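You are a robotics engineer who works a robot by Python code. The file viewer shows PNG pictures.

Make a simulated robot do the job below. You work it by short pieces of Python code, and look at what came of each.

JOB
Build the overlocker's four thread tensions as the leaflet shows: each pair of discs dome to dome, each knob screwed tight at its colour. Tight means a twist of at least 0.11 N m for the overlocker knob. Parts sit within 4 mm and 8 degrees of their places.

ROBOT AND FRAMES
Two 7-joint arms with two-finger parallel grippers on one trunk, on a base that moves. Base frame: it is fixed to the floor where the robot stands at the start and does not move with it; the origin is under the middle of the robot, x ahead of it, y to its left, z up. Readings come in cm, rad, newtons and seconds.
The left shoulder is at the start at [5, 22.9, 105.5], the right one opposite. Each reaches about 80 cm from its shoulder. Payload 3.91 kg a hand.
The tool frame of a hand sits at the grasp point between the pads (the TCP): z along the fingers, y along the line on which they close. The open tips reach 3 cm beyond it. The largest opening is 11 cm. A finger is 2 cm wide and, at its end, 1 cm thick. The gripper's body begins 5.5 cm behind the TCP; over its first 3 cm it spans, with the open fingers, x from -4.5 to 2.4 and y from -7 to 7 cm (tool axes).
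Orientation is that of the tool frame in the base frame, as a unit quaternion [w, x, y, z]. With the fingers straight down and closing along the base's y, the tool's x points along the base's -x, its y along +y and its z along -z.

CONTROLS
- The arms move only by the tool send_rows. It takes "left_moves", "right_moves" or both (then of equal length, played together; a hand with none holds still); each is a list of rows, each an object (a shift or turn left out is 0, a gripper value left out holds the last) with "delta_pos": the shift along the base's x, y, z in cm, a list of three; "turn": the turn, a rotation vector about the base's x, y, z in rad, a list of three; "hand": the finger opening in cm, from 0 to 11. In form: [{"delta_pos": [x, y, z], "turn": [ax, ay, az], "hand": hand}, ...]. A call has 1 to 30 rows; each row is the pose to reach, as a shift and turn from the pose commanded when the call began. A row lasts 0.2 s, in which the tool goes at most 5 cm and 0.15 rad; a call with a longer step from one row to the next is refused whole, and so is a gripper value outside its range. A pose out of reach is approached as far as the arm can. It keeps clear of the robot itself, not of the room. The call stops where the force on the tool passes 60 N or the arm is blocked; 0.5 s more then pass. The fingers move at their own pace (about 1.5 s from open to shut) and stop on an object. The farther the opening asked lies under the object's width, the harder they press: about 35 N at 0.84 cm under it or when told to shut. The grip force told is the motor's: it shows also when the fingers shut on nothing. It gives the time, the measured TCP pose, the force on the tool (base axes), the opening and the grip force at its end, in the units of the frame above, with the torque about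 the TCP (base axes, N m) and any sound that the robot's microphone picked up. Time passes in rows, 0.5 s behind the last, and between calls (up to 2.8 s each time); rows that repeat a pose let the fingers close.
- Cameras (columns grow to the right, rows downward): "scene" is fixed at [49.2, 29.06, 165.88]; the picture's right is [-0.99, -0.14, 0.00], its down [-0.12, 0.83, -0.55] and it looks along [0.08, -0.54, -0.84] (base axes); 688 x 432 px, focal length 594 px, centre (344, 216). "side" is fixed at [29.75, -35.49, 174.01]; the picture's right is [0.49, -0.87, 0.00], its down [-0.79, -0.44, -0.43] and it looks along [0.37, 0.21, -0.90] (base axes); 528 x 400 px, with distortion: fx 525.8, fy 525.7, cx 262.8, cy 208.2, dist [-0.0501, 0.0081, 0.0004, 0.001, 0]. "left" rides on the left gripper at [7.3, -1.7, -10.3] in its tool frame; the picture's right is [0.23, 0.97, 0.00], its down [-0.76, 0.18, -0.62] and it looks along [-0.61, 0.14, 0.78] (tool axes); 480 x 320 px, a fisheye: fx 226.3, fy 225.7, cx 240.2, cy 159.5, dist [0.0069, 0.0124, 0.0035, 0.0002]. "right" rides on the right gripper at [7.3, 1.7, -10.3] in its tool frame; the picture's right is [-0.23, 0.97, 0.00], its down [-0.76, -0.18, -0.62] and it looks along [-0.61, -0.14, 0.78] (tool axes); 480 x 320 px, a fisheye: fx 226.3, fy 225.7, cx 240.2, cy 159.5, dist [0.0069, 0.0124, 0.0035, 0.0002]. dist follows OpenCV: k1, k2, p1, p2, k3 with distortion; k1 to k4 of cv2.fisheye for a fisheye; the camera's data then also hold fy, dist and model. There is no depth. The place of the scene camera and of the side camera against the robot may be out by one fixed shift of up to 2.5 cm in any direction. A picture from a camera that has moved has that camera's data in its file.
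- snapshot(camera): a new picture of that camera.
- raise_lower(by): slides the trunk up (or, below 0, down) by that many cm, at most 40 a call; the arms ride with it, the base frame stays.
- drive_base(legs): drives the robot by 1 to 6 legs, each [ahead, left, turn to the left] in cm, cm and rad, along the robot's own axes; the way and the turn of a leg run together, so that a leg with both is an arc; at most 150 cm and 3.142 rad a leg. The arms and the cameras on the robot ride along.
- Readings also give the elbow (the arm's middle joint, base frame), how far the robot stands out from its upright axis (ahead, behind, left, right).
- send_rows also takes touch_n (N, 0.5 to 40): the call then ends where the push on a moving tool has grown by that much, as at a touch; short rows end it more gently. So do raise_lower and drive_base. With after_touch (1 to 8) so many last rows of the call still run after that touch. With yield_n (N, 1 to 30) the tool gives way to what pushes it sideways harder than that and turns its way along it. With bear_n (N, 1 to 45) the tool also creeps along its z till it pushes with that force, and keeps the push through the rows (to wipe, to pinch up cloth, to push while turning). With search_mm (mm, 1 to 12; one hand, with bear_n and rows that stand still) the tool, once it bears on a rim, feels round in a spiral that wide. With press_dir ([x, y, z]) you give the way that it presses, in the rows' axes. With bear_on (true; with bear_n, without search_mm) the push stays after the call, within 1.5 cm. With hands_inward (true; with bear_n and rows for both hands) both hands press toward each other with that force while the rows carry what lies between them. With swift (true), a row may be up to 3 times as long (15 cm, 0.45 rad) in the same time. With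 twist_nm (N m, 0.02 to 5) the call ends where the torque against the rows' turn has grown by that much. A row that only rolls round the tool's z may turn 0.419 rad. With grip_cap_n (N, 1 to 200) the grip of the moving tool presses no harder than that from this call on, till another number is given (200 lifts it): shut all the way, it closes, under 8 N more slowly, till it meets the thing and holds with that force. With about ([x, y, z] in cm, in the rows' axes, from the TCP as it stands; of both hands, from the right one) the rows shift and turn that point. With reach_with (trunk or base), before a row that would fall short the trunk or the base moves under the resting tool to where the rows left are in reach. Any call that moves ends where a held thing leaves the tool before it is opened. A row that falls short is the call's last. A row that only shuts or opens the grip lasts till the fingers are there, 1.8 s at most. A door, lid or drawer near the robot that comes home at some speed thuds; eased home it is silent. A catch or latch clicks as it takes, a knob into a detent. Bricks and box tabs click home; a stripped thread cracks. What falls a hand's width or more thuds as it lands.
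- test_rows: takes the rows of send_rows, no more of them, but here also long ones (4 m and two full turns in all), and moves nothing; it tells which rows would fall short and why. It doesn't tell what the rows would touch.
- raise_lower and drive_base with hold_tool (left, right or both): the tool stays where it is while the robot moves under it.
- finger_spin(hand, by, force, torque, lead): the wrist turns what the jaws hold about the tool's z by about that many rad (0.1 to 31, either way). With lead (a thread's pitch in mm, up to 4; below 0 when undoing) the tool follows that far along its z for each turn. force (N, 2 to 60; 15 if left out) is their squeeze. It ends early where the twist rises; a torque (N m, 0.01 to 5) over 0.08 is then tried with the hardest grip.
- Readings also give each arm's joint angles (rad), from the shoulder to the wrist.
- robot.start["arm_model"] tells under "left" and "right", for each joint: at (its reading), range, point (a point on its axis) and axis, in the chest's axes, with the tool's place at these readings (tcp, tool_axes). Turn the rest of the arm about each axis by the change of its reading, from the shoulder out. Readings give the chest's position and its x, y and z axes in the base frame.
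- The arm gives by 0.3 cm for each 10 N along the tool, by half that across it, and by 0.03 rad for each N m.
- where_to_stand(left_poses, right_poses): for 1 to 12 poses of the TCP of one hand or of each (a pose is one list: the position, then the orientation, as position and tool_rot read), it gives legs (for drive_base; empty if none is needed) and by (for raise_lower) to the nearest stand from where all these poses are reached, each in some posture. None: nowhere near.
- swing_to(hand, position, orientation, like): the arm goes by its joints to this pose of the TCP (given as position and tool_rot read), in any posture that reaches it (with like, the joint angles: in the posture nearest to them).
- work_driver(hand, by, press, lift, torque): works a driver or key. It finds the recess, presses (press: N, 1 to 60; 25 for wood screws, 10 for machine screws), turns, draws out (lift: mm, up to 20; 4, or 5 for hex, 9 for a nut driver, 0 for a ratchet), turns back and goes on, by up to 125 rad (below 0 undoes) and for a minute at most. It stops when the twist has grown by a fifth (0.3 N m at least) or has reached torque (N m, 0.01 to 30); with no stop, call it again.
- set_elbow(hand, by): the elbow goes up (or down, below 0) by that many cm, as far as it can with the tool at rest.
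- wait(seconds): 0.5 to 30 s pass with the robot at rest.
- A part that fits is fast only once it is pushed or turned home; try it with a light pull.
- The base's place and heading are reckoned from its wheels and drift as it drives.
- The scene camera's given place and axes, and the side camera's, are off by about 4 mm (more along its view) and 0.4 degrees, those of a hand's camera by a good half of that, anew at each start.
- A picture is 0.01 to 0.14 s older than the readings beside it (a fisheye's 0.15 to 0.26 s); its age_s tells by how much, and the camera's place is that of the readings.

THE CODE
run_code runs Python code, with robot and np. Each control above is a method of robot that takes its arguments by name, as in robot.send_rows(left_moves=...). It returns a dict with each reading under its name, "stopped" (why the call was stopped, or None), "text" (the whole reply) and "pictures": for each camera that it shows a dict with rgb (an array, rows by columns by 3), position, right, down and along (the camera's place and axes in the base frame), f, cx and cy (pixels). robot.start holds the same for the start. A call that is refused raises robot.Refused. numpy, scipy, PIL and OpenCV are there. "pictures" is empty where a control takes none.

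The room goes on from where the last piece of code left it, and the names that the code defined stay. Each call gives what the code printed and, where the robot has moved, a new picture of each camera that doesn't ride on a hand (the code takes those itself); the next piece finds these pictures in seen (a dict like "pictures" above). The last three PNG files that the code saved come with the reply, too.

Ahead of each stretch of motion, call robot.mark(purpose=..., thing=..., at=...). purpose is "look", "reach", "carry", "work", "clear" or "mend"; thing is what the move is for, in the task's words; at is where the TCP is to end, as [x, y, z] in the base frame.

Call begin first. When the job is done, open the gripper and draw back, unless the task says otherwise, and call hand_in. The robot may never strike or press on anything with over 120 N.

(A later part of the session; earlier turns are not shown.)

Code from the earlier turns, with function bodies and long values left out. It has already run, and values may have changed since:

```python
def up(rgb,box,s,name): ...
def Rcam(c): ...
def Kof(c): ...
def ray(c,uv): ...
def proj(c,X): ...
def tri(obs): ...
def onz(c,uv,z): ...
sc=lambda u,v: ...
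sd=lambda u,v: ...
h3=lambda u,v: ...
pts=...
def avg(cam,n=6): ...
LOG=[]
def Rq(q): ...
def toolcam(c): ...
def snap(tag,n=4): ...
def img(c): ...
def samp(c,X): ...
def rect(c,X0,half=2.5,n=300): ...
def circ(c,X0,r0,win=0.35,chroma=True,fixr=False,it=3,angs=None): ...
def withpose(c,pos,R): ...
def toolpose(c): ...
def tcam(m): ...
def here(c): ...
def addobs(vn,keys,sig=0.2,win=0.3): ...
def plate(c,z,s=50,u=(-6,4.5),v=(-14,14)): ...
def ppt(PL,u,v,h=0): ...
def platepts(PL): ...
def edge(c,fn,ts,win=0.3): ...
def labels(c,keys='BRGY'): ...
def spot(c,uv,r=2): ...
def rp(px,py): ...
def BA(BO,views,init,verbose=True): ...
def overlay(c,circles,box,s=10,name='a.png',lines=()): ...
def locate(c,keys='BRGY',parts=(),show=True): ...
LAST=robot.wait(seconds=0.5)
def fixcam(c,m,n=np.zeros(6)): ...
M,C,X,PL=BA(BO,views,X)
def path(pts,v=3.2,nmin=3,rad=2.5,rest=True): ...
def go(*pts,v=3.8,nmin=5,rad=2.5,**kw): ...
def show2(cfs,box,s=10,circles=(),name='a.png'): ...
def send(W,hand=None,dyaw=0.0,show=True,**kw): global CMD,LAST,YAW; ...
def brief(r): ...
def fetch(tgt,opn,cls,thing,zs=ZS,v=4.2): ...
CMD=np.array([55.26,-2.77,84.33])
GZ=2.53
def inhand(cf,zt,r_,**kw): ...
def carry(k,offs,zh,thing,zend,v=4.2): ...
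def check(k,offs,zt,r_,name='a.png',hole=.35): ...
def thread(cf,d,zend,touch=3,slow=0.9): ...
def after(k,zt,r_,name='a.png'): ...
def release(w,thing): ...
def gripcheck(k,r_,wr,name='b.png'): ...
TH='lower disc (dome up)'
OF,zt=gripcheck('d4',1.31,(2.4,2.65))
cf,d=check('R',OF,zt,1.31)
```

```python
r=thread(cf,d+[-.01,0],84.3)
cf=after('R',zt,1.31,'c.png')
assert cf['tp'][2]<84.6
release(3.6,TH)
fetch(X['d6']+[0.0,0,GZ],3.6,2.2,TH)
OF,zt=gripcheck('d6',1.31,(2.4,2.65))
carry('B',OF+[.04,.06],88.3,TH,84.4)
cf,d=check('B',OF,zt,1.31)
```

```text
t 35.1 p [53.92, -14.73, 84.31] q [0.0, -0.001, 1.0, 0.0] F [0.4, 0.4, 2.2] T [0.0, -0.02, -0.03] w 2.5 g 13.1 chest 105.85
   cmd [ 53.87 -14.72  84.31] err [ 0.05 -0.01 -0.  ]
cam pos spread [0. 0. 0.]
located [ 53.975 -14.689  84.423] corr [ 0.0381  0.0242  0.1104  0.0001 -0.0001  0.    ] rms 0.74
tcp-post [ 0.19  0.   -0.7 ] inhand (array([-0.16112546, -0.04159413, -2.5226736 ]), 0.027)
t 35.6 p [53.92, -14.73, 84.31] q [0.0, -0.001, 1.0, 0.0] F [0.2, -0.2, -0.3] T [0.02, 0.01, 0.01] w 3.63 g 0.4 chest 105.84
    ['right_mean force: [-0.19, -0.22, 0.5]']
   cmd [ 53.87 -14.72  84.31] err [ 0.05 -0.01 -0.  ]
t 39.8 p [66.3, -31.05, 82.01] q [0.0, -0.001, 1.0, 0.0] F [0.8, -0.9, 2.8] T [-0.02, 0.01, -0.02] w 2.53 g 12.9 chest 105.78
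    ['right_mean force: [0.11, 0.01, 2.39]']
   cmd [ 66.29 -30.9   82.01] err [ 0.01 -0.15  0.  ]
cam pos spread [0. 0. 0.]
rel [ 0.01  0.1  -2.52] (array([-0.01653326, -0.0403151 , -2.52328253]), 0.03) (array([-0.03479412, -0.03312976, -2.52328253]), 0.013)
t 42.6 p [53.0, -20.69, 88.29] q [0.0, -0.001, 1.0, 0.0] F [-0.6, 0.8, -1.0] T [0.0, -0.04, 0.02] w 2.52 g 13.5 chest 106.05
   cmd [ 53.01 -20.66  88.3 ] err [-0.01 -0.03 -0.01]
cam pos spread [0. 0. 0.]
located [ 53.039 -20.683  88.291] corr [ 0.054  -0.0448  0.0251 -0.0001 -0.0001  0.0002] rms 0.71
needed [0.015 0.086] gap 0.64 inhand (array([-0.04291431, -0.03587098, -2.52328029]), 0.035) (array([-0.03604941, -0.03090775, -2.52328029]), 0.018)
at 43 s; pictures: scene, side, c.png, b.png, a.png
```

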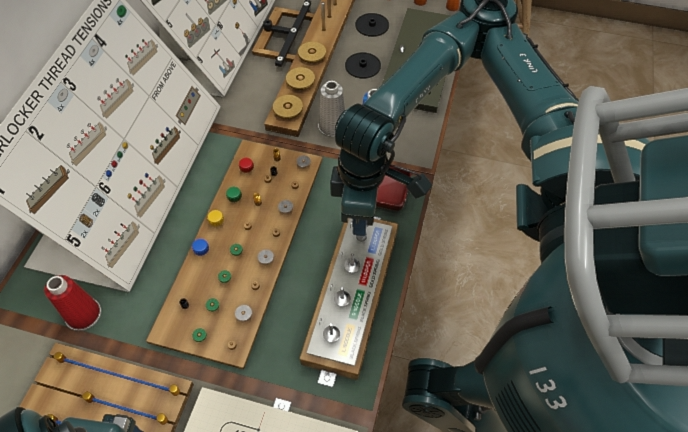

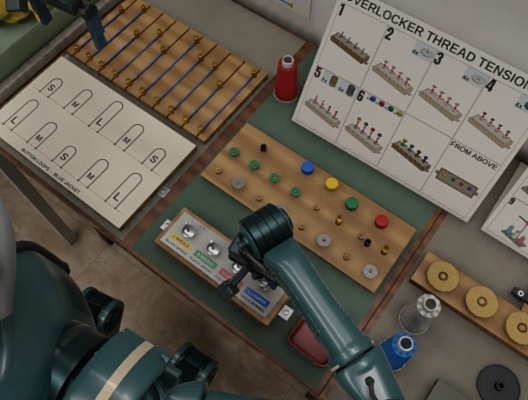

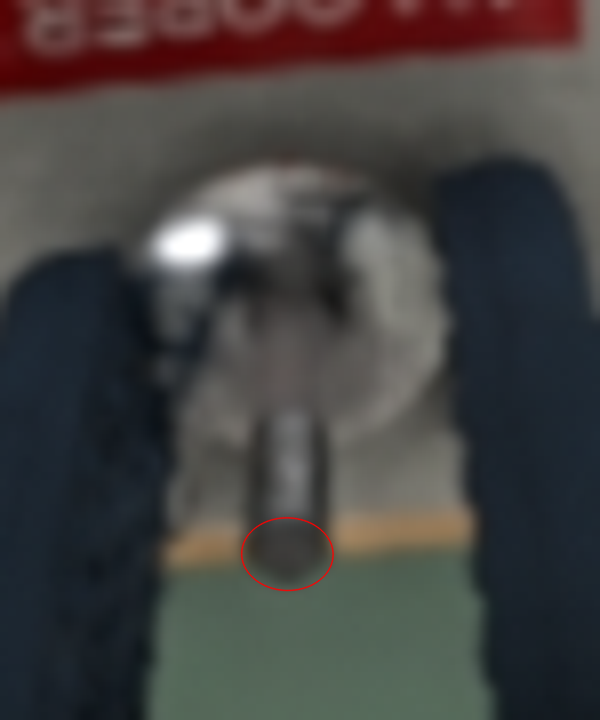

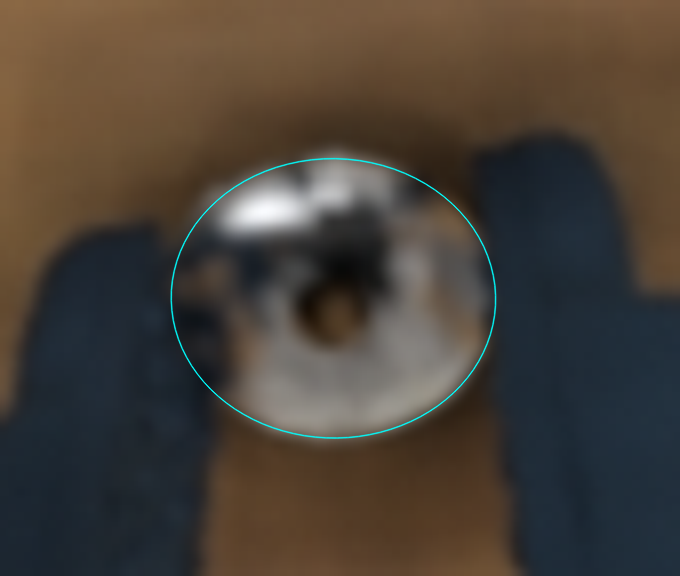

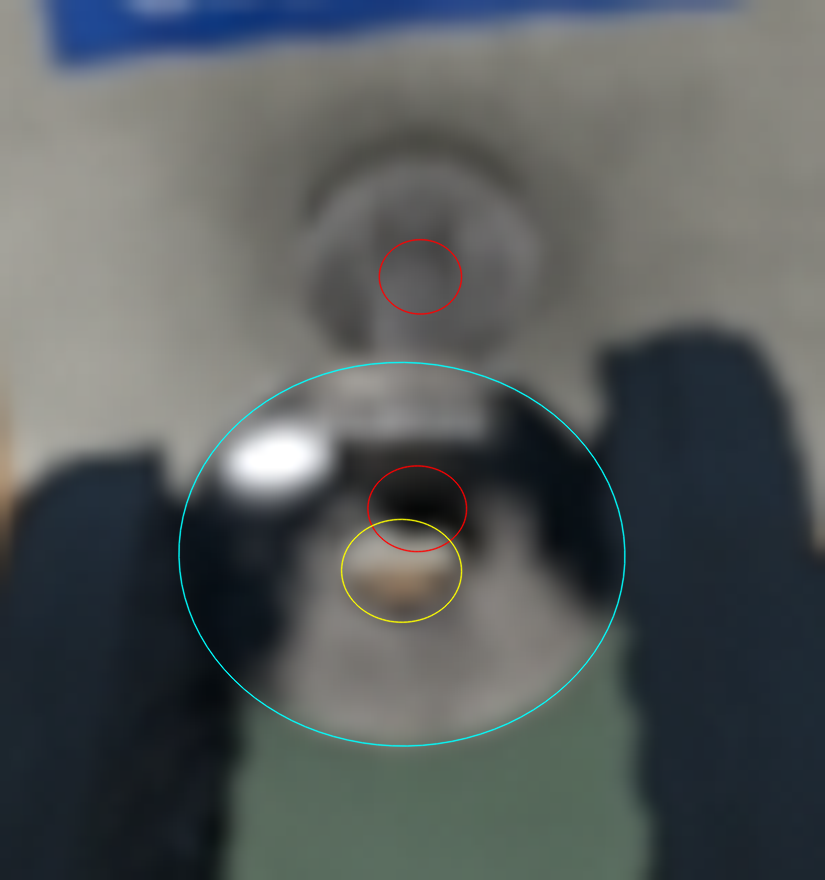

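```python
r=thread(cf,d+[0,-.01],84.3)
cf=after('B',zt,1.31,'c.png')
assert cf['tp'][2]<84.6
release(3.6,TH)
TH='upper disc (dome down)';GZ=2.6
fetch(X['d1']+[0.0,0,GZ],3.6,2.2,TH)
OF,zt=gripcheck('d1',1.31,(2.4,2.65))
carry('Y',OF+[.04,.04],88.55,TH,85.0)
cf,d=check('Y',OF,zt,1.31)
```

```text
t 45.9 p [53.1, -20.54, 84.32] q [0.0, -0.001, 1.0, 0.0] F [0.7, 0.3, -0.2] T [0.04, 0.04, -0.01] w 2.52 g 13.9 chest 106.05
    ["stopped in row 12 (right hand): the force on the tool changed by as much as was asked; the commanded pose now lies on the row's line, as far along as the tool got"]
   cmd [ 53.03 -20.58  84.32] err [0.07 0.04 0.  ]
cam pos spread [0. 0. 0.]
located [ 53.136 -20.593  84.322] corr [ 0.0651 -0.0278 -0.049  -0.0001 -0.0001  0.0001] rms 0.96
tcp-post [ 0.11  0.05 -0.8 ] inhand (array([-0.04415591, -0.02967224, -2.52327998]), 0.025)
t 46.5 p [53.1, -20.54, 84.32] q [0.0, -0.002, 1.0, 0.0] F [-0.4, -0.6, 0.1] T [-0.01, 0.0, 0.0] w 3.59 g 0.0 chest 106.05
    ['right_mean force: [0.02, -0.01, 0.17]']
   cmd [ 53.03 -20.58  84.32] err [0.07 0.04 0.  ]
t 50.7 p [69.55, -5.18, 82.33] q [0.0, -0.002, 1.0, 0.0] F [-0.5, -0.3, 0.4] T [0.03, -0.02, 0.02] w 2.52 g 13.9 chest 106.54
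    ['right_mean force: [-0.15, 0.34, -0.12]']
   cmd [69.57 -5.14 82.28] err [-0.02 -0.04  0.05]
cam pos spread [0. 0. 0.]
rel [-0.01 -0.01 -2.62] (array([ 0.03488387, -0.06940255, -2.62020917]), 0.019) (array([ 0.01759063, -0.05376447, -2.62020917]), 0.019)
t 53.2 p [55.22, -2.81, 88.46] q [0.001, -0.002, 1.0, 0.0] F [-0.3, 0.2, 0.4] T [-0.02, -0.03, 0.01] w 2.52 g 13.9 chest 106.25
   cmd [55.24 -2.78 88.55] err [-0.02 -0.03 -0.09]
cam pos spread [0. 0. 0.]
located [55.31  -2.757 88.572] corr [-0.0042  0.0247  0.1207 -0.0001  0.     -0.0003] rms 0.8
needed [-0.028  0.015] gap 0.83 inhand (array([ 0.01591144, -0.05037139, -2.62021383]), 0.022) (array([ 0.02327741, -0.03209753, -2.62021383]), 0.022)
at 53 s; pictures: scene, side, c.png, b.png, a.png
```

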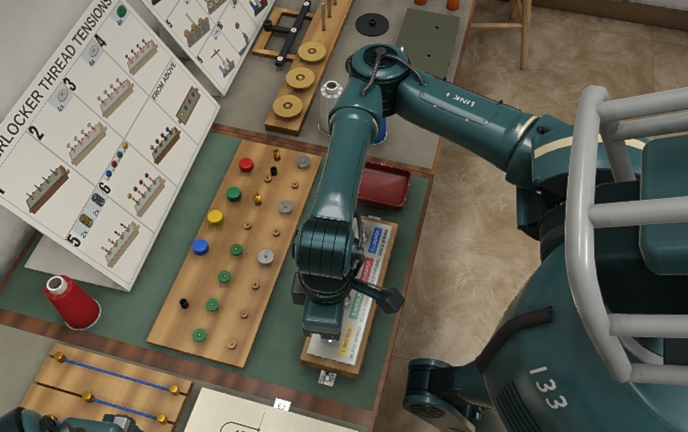

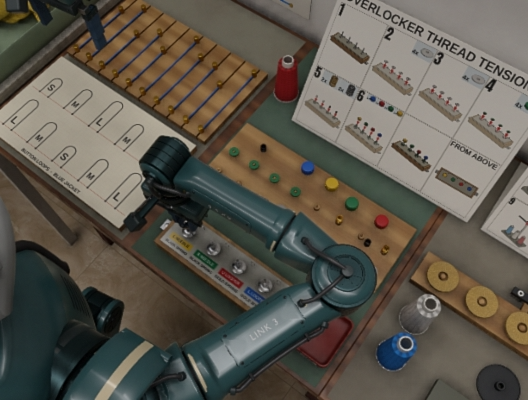

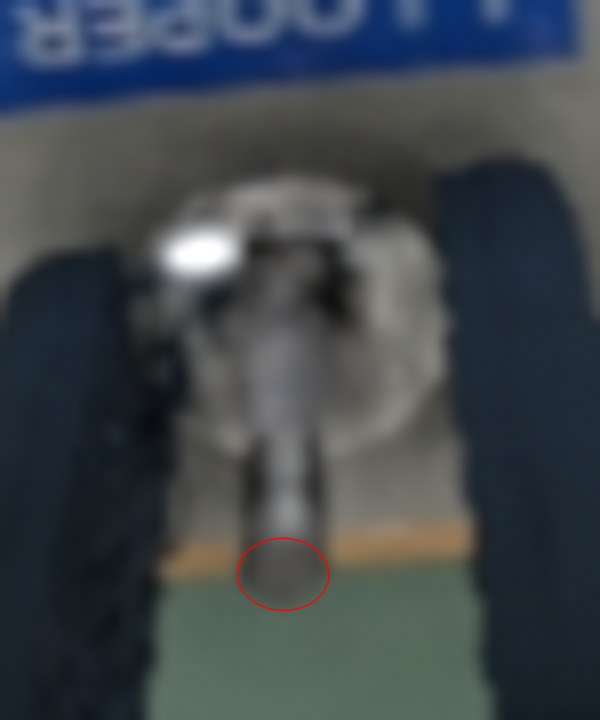

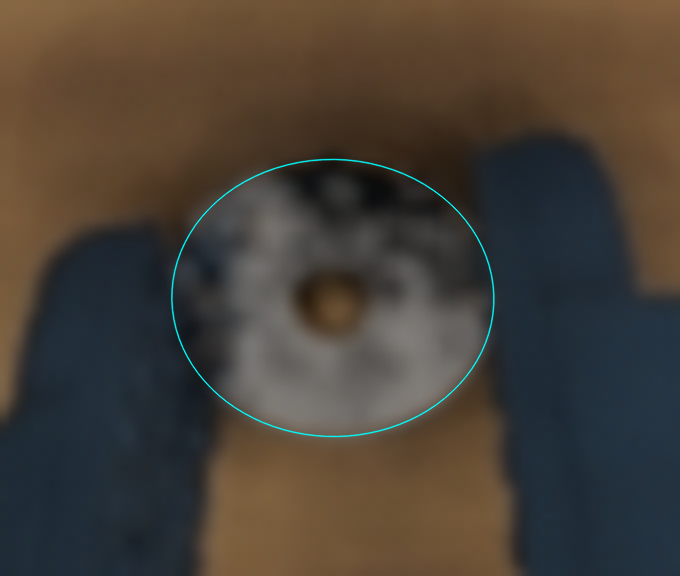

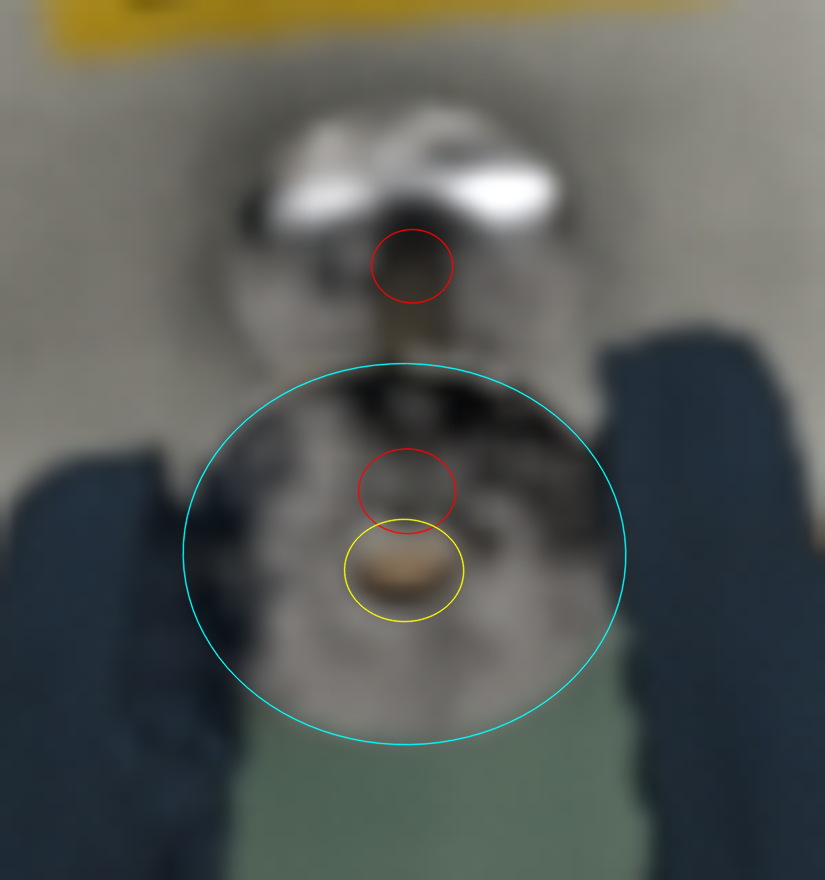

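```python
cfY=cf
print('lower disc seen',circ(cf,np.r_[X['tY'][:2],81.6],1.31,win=0.3,fixr=True,chroma=False,angs=np.r_[80:281:4])[0]-X['tY'])
r=thread(cf,d,84.95)
cf=after('Y',zt,1.31,'c.png')
```

```text
lower disc seen [ 0.05308698 -0.04664542 -3.52389072]
t 56.1 p [55.22, -2.74, 85.27] q [0.0, -0.002, 1.0, -0.001] F [0.3, -0.6, 0.2] T [-0.02, 0.02, -0.03] w 2.52 g 14.3 chest 106.24
    ["stopped in row 11 (right hand): the force on the tool changed by as much as was asked; the commanded pose now lies on the row's line, as far along as the tool got"]
   cmd [55.21 -2.77 85.27] err [0.01 0.03 0.  ]
cam pos spread [0. 0. 0.]
located [55.256 -2.742 85.17 ] corr [ 0.0436 -0.0015 -0.0502  0.0003 -0.0002 -0.0001] rms 0.77
tcp-post [-0.05  0.05  0.05] inhand (array([ 0.01392791, -0.08533264, -2.62020908]), 0.059)
at 56 s; pictures: scene, side, c.png
```

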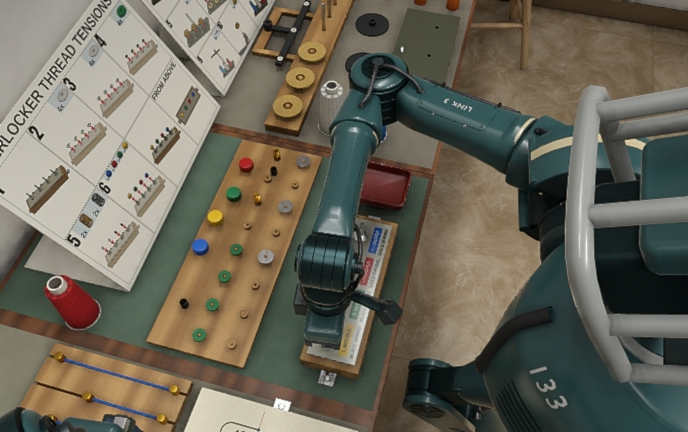

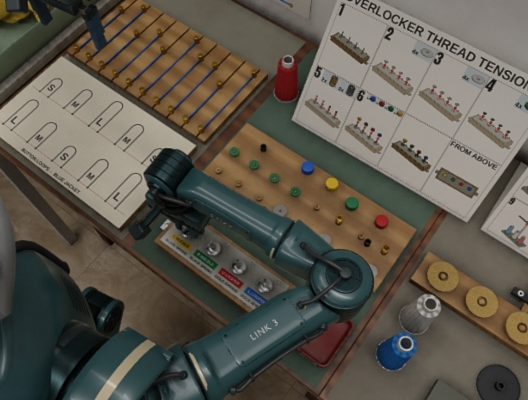

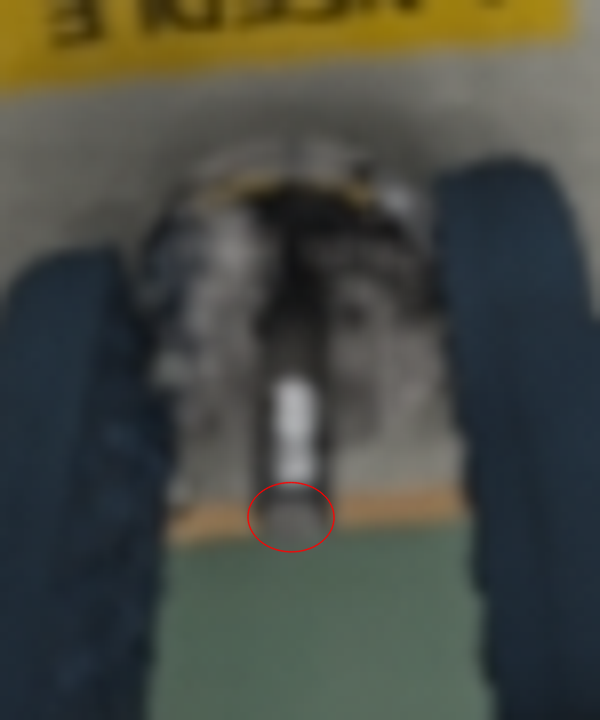

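```python
cfA=cf
release(3.6,TH)
c=snap('rel d1');cfB=locate(c,'RGY');show2([cfA,cfB],(200,85,275,175),9,name='c.png')
fetch(X['d3']+[0.0,0,GZ],3.6,2.2,TH)
OF,zt=gripcheck('d3',1.31,(2.4,2.65))
carry('G',OF+[.04,.04],88.5,TH,85.15)
cf,d=check('G',OF,zt,1.31)
up(LOG[-1]['rgb'],(100,70,380,170),5,'b.png')
```

```text
t 56.6 p [55.22, -2.74, 85.27] q [0.0, -0.002, 1.0, -0.001] F [-0.7, -0.3, 1.1] T [0.01, -0.01, -0.01] w 3.6 g 0.1 chest 106.24
    ['right_mean force: [0.1, 0.06, 0.03]']
   cmd [55.21 -2.77 85.27] err [0.01 0.03 0.  ]
cam pos spread [0. 0. 0.]
located [55.254 -2.744 85.165] corr [ 0.0419 -0.0031 -0.0551  0.0003 -0.0002 -0.0001] rms 0.79
t 60.4 p [68.2, -15.44, 82.12] q [0.0, -0.002, 1.0, -0.001] F [0.1, 0.0, -0.3] T [0.0, 0.03, 0.04] w 2.53 g 13.8 chest 106.25
    ['right_mean force: [-0.17, 0.14, -0.1]']
   cmd [ 68.25 -15.43  82.29] err [-0.05 -0.01 -0.17]
cam pos spread [0. 0. 0.]
rel [ 0.05 -0.04 -2.41] (array([-0.0334499 , -0.08473574, -2.41116926]), 0.022) (array([-0.05851256, -0.07807113, -2.41116926]), 0.018)
t 62.9 p [54.54, -8.74, 88.29] q [0.0, -0.001, 1.0, -0.001] F [-0.5, 0.5, -0.2] T [-0.05, -0.01, 0.01] w 2.53 g 12.9 chest 106.22
   cmd [54.55 -8.73 88.5 ] err [-0.01 -0.01 -0.21]
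cam pos spread [0. 0. 0.]
located [54.585 -8.715 88.413] corr [ 0.0059 -0.016   0.1193 -0.0004  0.      0.0007] rms 0.77
needed [0.01  0.021] gap 0.88 inhand (array([-0.04581148, -0.0428254 , -2.41116631]), 0.033) (array([-0.04458246, -0.02845538, -2.41116631]), 0.027)
at 63 s; pictures: scene, side, c.png, a.png, b.png
```

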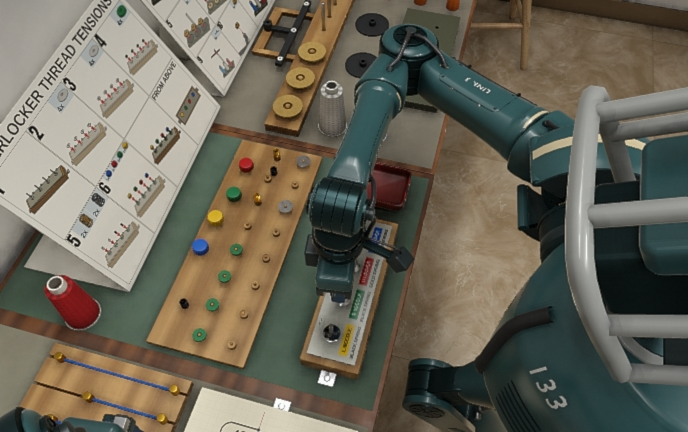

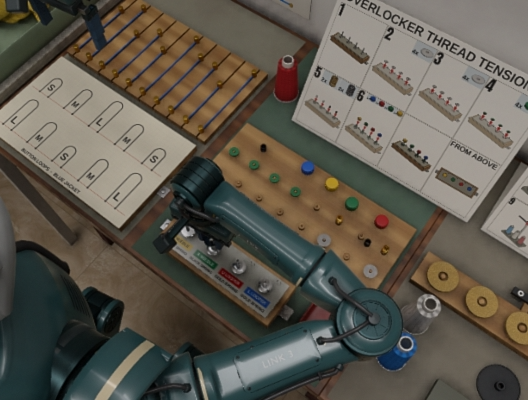

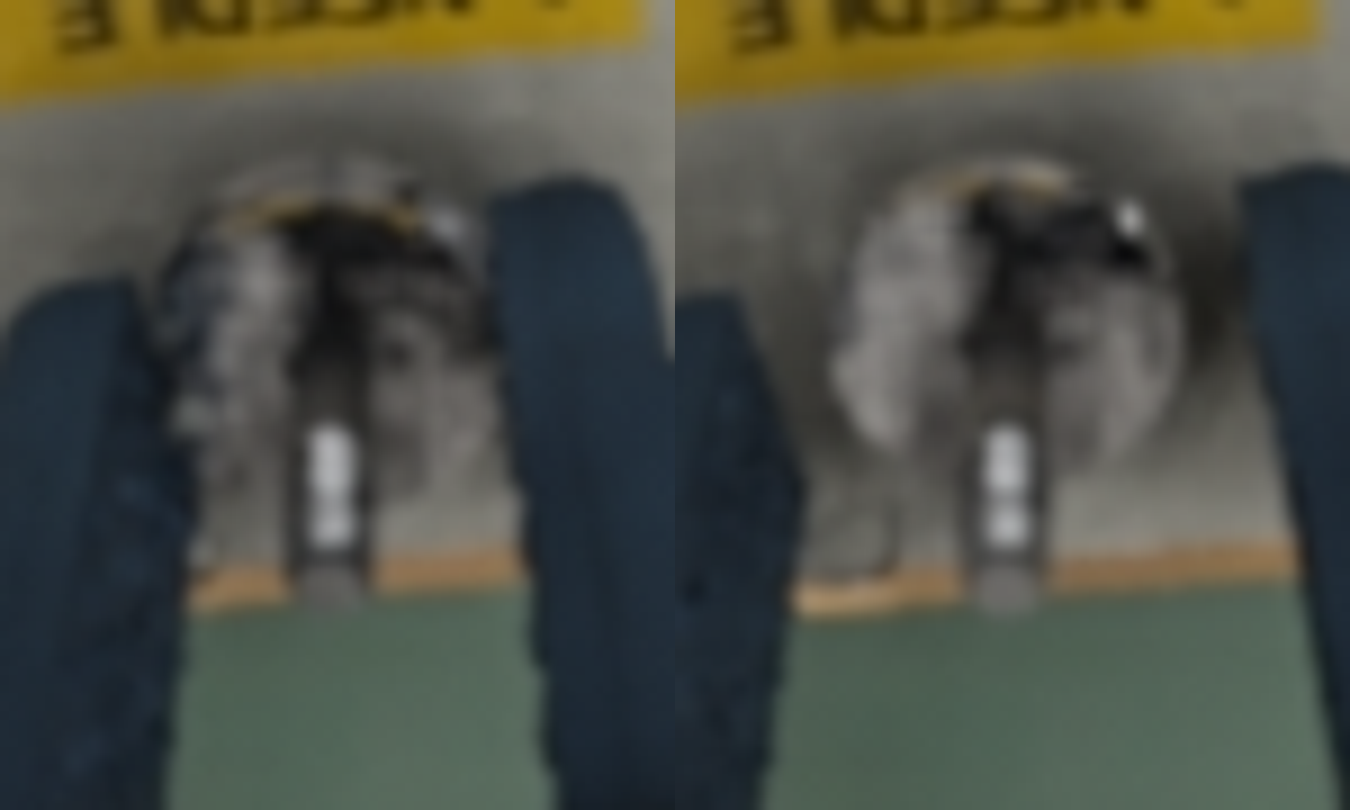

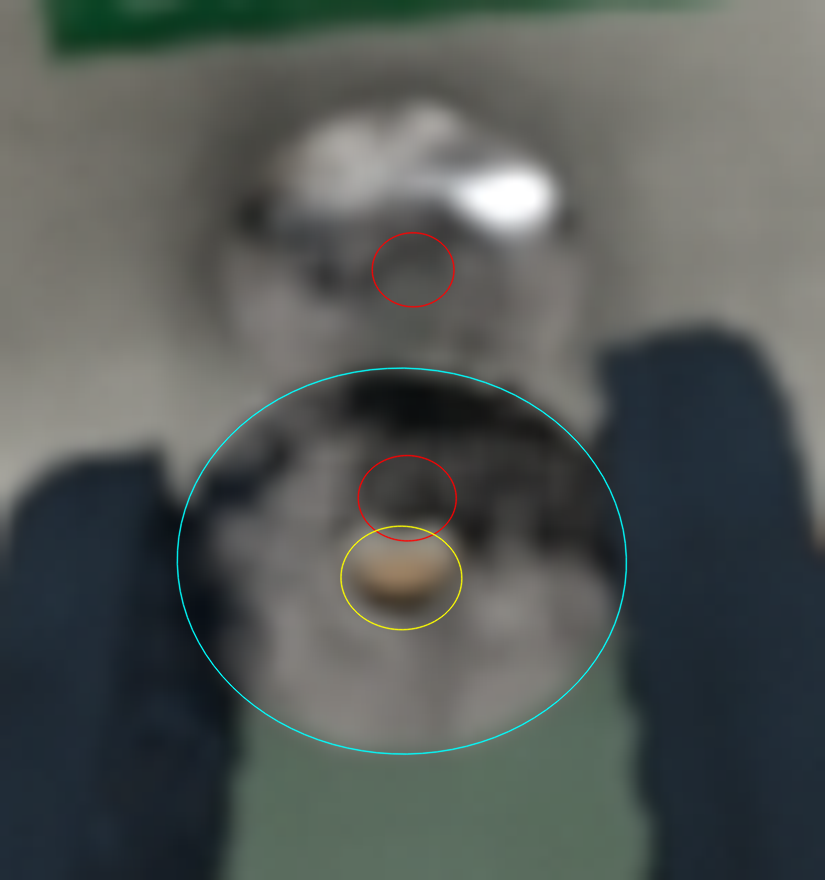

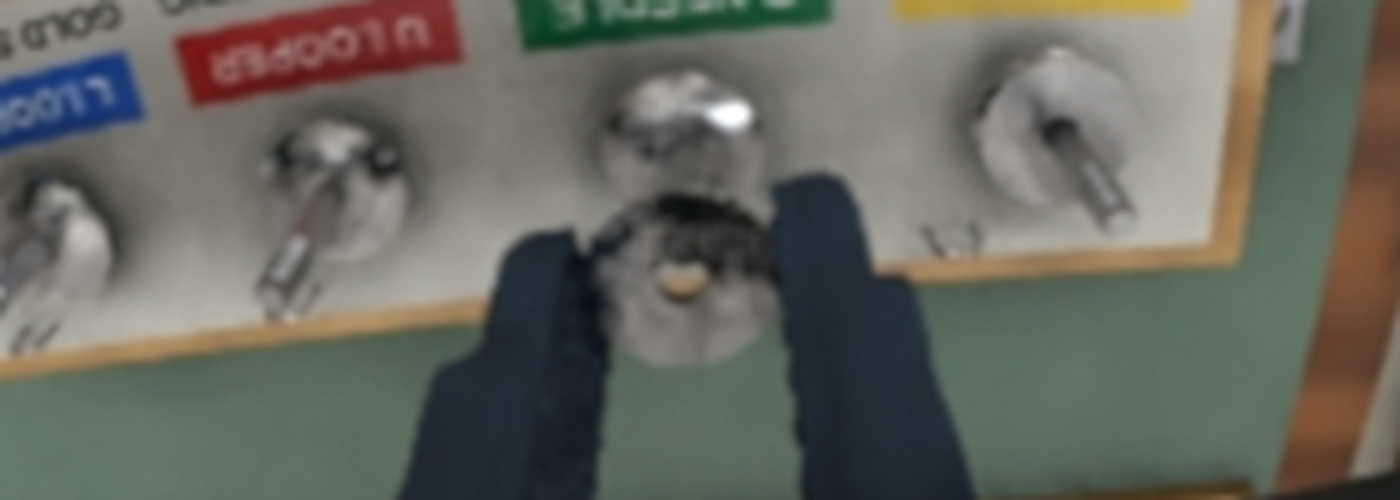

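```python
r=thread(cf,d,85.22)
cf=after('G',zt,1.31,'c.png')
assert cf['tp'][2]<85.6
release(3.6,TH)
GZ=2.95
fetch(X['d5']+[0.0,0,GZ],3.6,2.2,TH)
OF,zt=gripcheck('d5',1.31,(2.4,2.65))
carry('R',OF+[.04,.04],88.85,TH,85.2)
cf,d=check('R',OF,zt,1.31)
```

```text
t 65.2 p [54.53, -8.66, 85.21] q [0.0, -0.002, 1.0, -0.001] F [0.3, -0.3, -0.4] T [0.02, 0.04, 0.0] w 2.53 g 13.4 chest 106.51
   cmd [54.56 -8.71 85.31] err [-0.03  0.05 -0.1 ]
cam pos spread [0. 0. 0.]
located [54.599 -8.742 85.415] corr [ 0.0911 -0.0454  0.2086 -0.0001 -0.0001 -0.0009] rms 1.02
tcp-post [ 0.05 -0.    0.29] inhand (array([-0.07306055, -0.08847181, -2.41116656]), 0.041)
t 65.8 p [54.54, -8.67, 85.2] q [0.0, -0.002, 1.0, -0.001] F [0.0, 0.2, -1.4] T [0.03, 0.03, -0.02] w 3.63 g 0.0 chest 106.52
    ['right_mean force: [-0.46, 0.39, 0.03]']
   cmd [54.56 -8.71 85.31] err [-0.02  0.04 -0.11]
t 69.8 p [66.92, -25.7, 82.45] q [-0.001, -0.001, 1.0, -0.001] F [0.6, 0.6, 0.4] T [0.0, 0.04, 0.02] w 2.53 g 13.5 chest 106.76
    ['right_mean force: [0.05, -0.11, 0.35]']
   cmd [ 66.94 -25.74  82.64] err [-0.02  0.04 -0.19]
cam pos spread [0. 0. 0.]
rel [ 0.01 -0.03 -2.74] (array([-0.01658431, -0.0753671 , -2.74087334]), 0.017) (array([-0.05059275, -0.05549716, -2.74087334]), 0.017)
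t 72.5 p [53.67, -14.56, 88.75] q [-0.001, -0.001, 1.0, -0.001] F [-0.1, 0.2, -1.1] T [0.0, 0.02, 0.02] w 2.53 g 13.4 chest 106.95
   cmd [ 53.78 -14.69  88.85] err [-0.11  0.13 -0.1 ]
cam pos spread [0. 0. 0.]
located [ 53.806 -14.656  88.847] corr [ 0.1062 -0.0341  0.0694  0.     -0.0002  0.0005] rms 0.65
needed [0.016 0.01 ] gap 0.98 inhand (array([-0.03405413, -0.04906922, -2.74087732]), 0.035) (array([-0.0486846 , -0.05389812, -2.74087732]), 0.017)
at 73 s; pictures: scene, side, c.png, b.png, a.png
```

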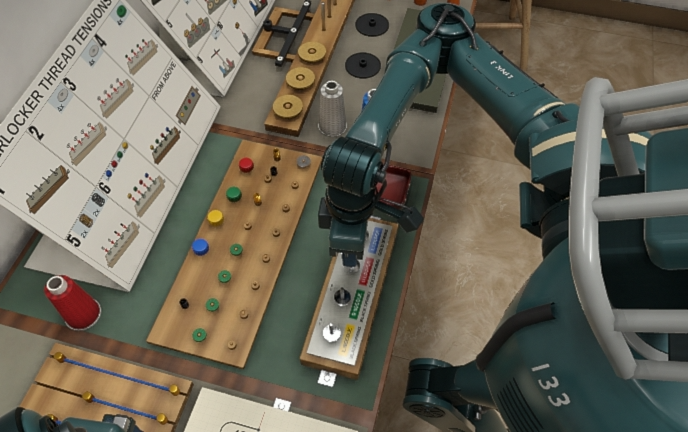

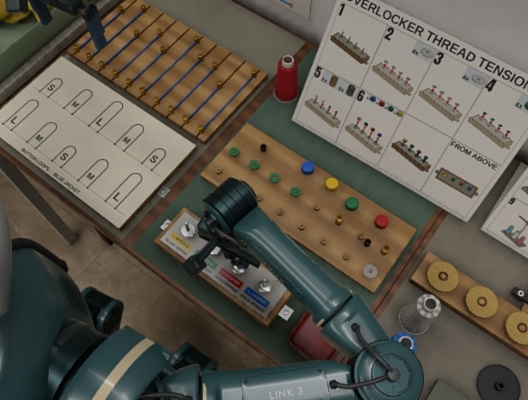

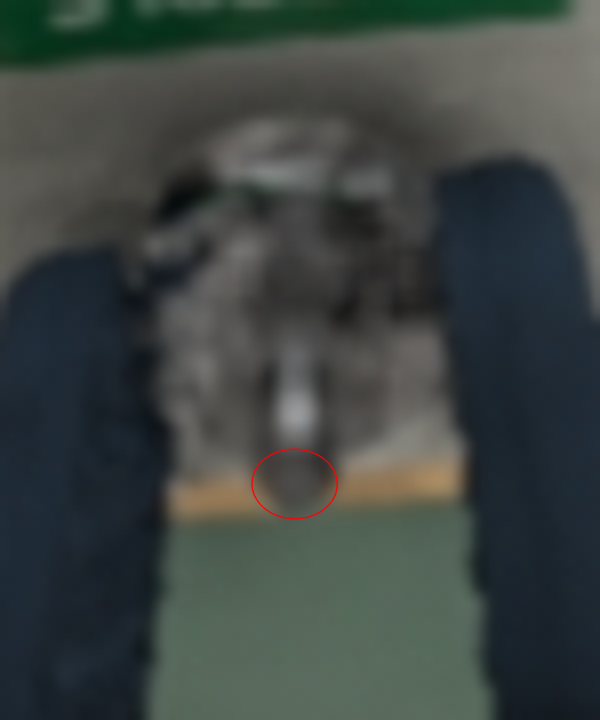

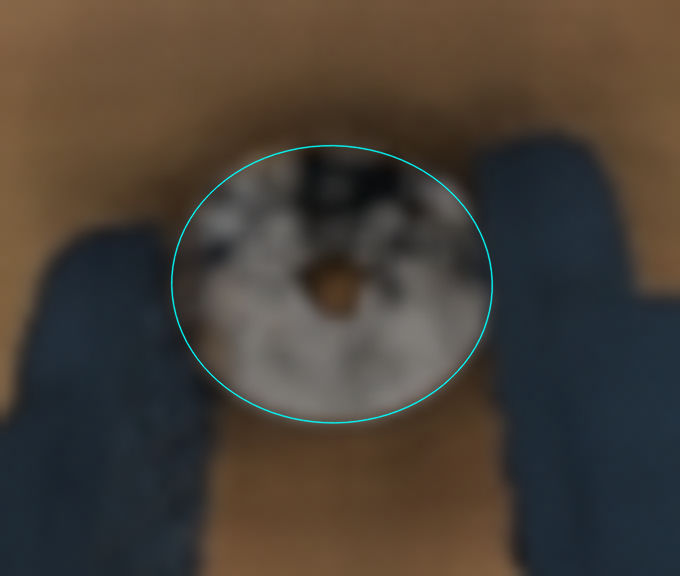

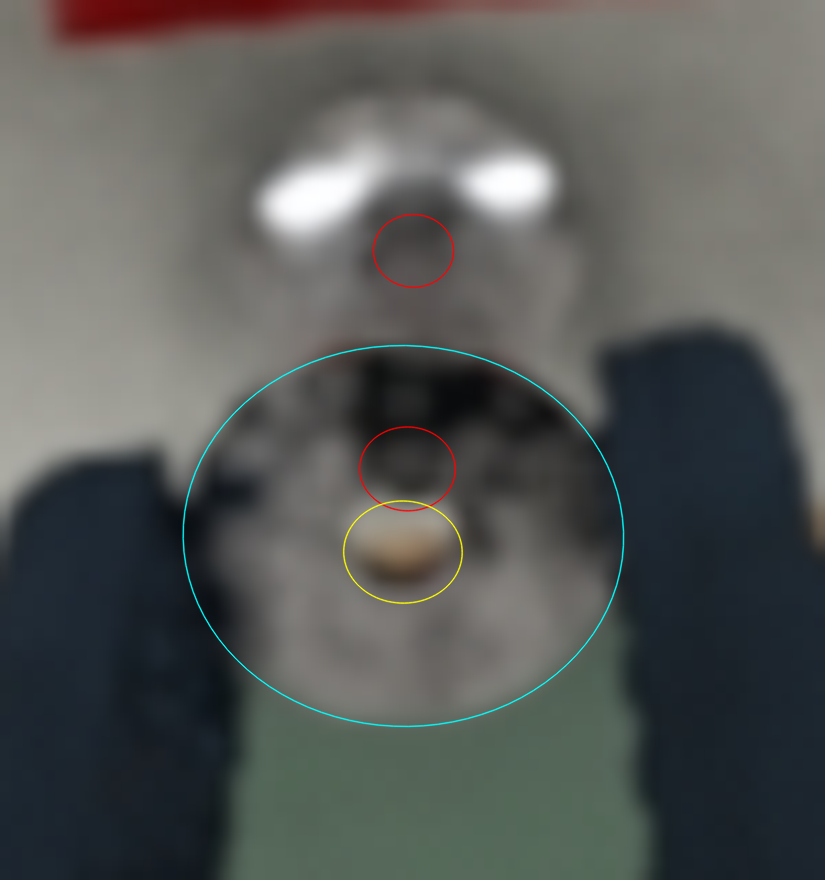

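```python
r=thread(cf,d,85.22)
cf=after('R',zt,1.31,'c.png')
print('grey cone top',tri([(C['scene'],(331.5,87)),(C['side'],(432,302.5))]),'blue',tri([(C['scene'],(375,94)),(C['side'],(406,343))]))
for k in ['sb0','sb1','sg0','sg1','peg0','peg1','kB','kY','kG','kR']:
    X[k]=tri([(C['scene'],sc(*pts[k][0])),(C['side'],sd(*pts[k][1]))])[0];print(k,X[k].round(2))
up(LOG[[x['tag'] for x in LOG].index('grip d6')]['rgb'],(120,130,360,215),6,'a.png')
```

```text
t 74.0 p [53.73, -14.62, 88.2] q [-0.001, -0.002, 1.0, -0.001] F [0.4, 0.2, -0.2] T [0.01, 0.0, 0.01] w 2.53 g 13.9 chest 106.95
    ["stopped in row 5 (right hand): the force on the tool changed by as much as was asked; the commanded pose now lies on the row's line, as far along as the tool got"]
   cmd [ 53.8  -14.68  88.2 ] err [-0.07  0.06  0.  ]
cam pos spread [0. 0. 0.]
located [ 53.866 -14.689  88.173] corr [ 0.1519 -0.0343  0.0457  0.0001 -0.0002 -0.0001] rms 0.75
tcp-post [0.08 0.   3.05] inhand (array([-0.04238362, -0.04292808, -2.74088018]), 0.026)
grey cone top (array([ 62.0742102 , -47.08898273,  88.15474857]), [0.29, 0.29]) blue (array([ 53.91098172, -45.95574765,  88.50717204]), [0.13, 0.13])
sb0 [79.2  -5.46 79.71]
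sb1 [ 70.59 -33.11  79.69]
sg0 [ 72.05 -26.4   80.09]
sg1 [ 70.73 -36.66  80.08]
peg0 [ 72.73 -21.26  79.06]
peg1 [ 71.34 -31.54  79.29]
kB [ 79.35 -15.7   80.19]
kY [ 78.31 -21.66  80.34]
kG [ 76.44 -26.96  80.27]
kR [ 75.8  -33.64  80.27]
at 74 s; pictures: scene, side, c.png, a.png
```

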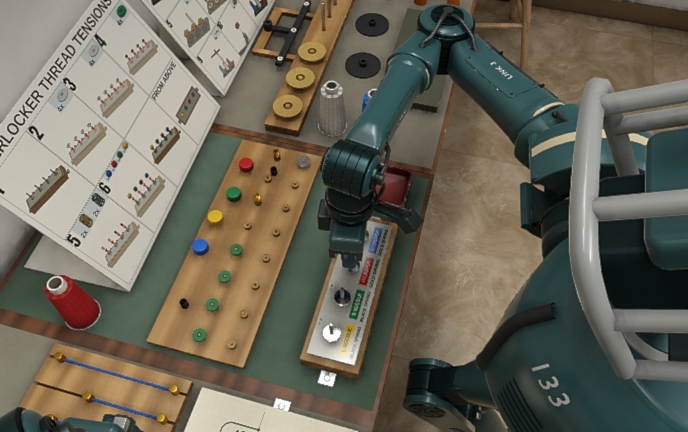

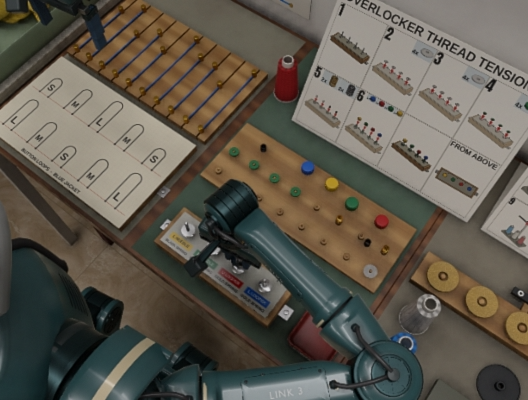

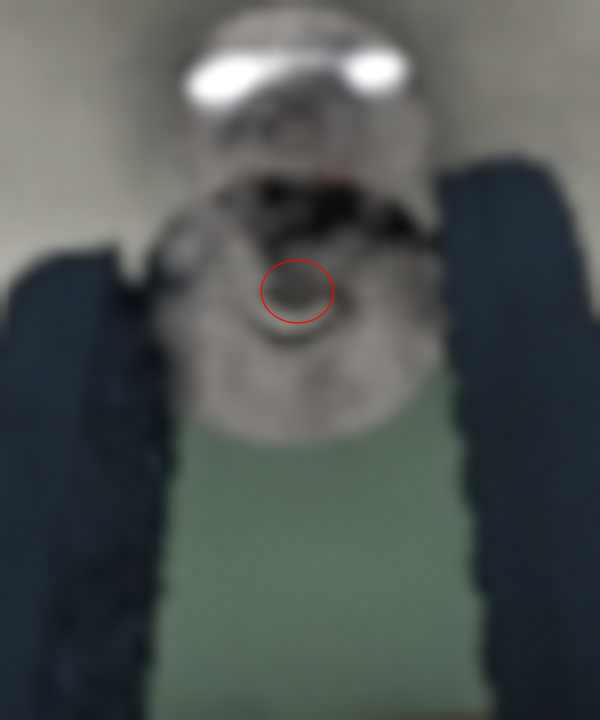

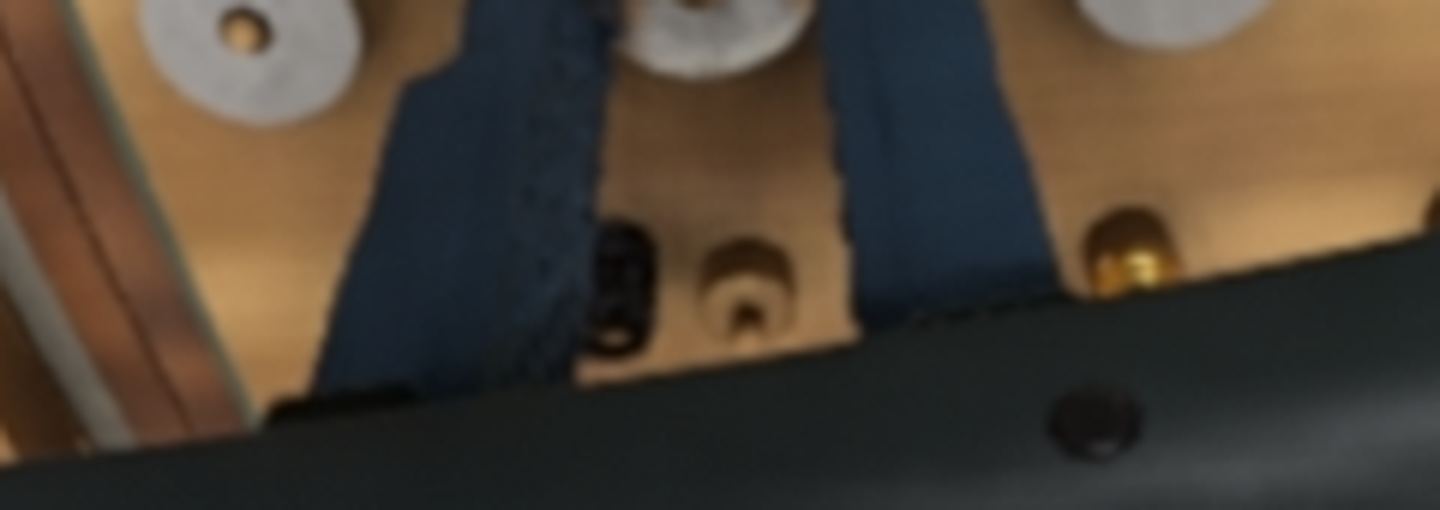

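```python
r=thread(cf,np.array([-.04,.055]),85.22,slow=.6)
cf=after('R',zt,1.31,'c.png')
```

```text
t 76.1 p [53.75, -14.64, 85.16] q [-0.001, -0.001, 1.0, -0.001] F [0.1, -0.2, -0.6] T [-0.01, 0.02, 0.01] w 2.53 g 13.5 chest 106.95
   cmd [ 53.76 -14.62  85.25] err [-0.01 -0.02 -0.09]
cam pos spread [0. 0. 0.]
located [ 53.798 -14.608  85.469] corr [ 0.135  -0.0105  0.2659  0.0001 -0.0001 -0.0004] rms 1.14
tcp-post [0.01 0.08 0.35] inhand (array([-0.07313992, -0.06752629, -2.74088004]), 0.036)
at 76 s; pictures: scene, side, c.png
```

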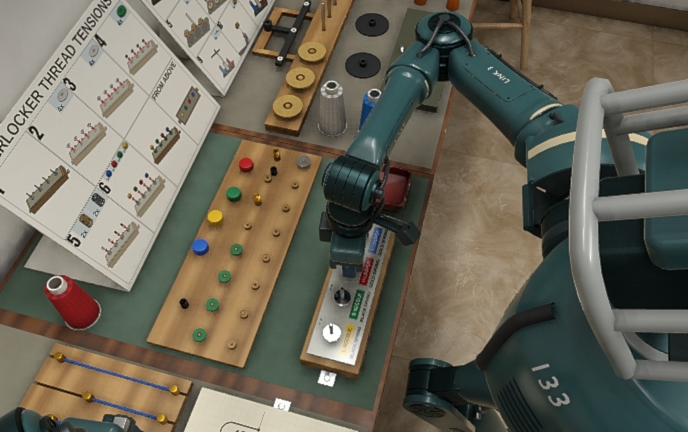

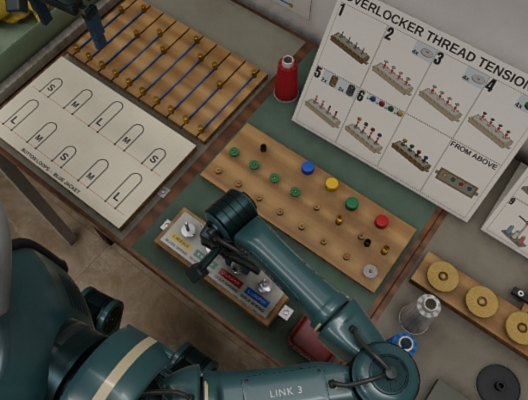

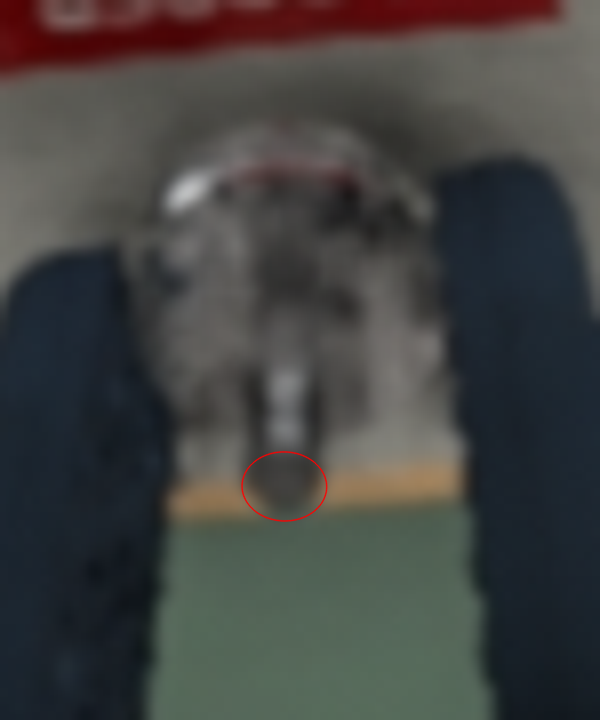

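```python
FF=np.array([-.03,.025])
release(3.6,TH)
CMD[2]-=0.08
fetch(X['d7']+[0.0,0.02,GZ],3.6,2.2,TH)
OF,zt=gripcheck('d7',1.31,(2.4,2.65))
up(LOG[-1]['rgb'],(180,130,420,215),6,'c.png')
carry('B',OF+[.05,.02],88.75,TH,85.2)
cf,d=check('B',OF,zt,1.31)
```

```text
t 76.7 p [53.76, -14.63, 85.16] q [-0.001, -0.001, 1.0, -0.001] F [0.6, -0.5, -0.2] T [0.01, 0.02, 0.01] w 3.63 g 0.0 chest 106.95
    ['right_mean force: [-0.04, -0.12, -0.06]']
   cmd [ 53.76 -14.62  85.25] err [ 0.   -0.01 -0.09]
t 81.0 p [65.76, -36.05, 82.78] q [-0.001, -0.001, 1.0, -0.001] F [0.2, 0.3, -0.5] T [-0.01, -0.01, -0.01] w 2.49 g 14.2 chest 107.09
    ['right_mean force: [0.05, -0.07, -0.18]']
   cmd [ 65.63 -36.02  82.64] err [ 0.13 -0.03  0.14]
cam pos spread [0. 0. 0.]
rel [-0.1  -0.05 -3.06] (array([-0.03787759, -0.0728097 , -3.06300719]), 0.018) (array([-0.05311697, -0.0647802 , -3.06300719]), 0.009)
t 83.9 p [53.04, -20.6, 88.83] q [-0.001, -0.001, 1.0, -0.001] F [-0.5, 0.2, 1.1] T [0.0, 0.03, -0.02] w 2.49 g 12.9 chest 107.09
   cmd [ 53.02 -20.62  88.75] err [0.02 0.02 0.08]
cam pos spread [0. 0. 0.]
located [ 53.079 -20.602  88.838] corr [ 0.0341 -0.065   0.1042  0.0001 -0.0001 -0.0002] rms 0.75
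needed [-0.005  0.005] gap 0.65 inhand (array([-0.07852808, -0.05792763, -3.06299178]), 0.033) (array([-0.07203948, -0.06384552, -3.06299178]), 0.016)
at 84 s; pictures: scene, side, b.png, c.png, a.png
```

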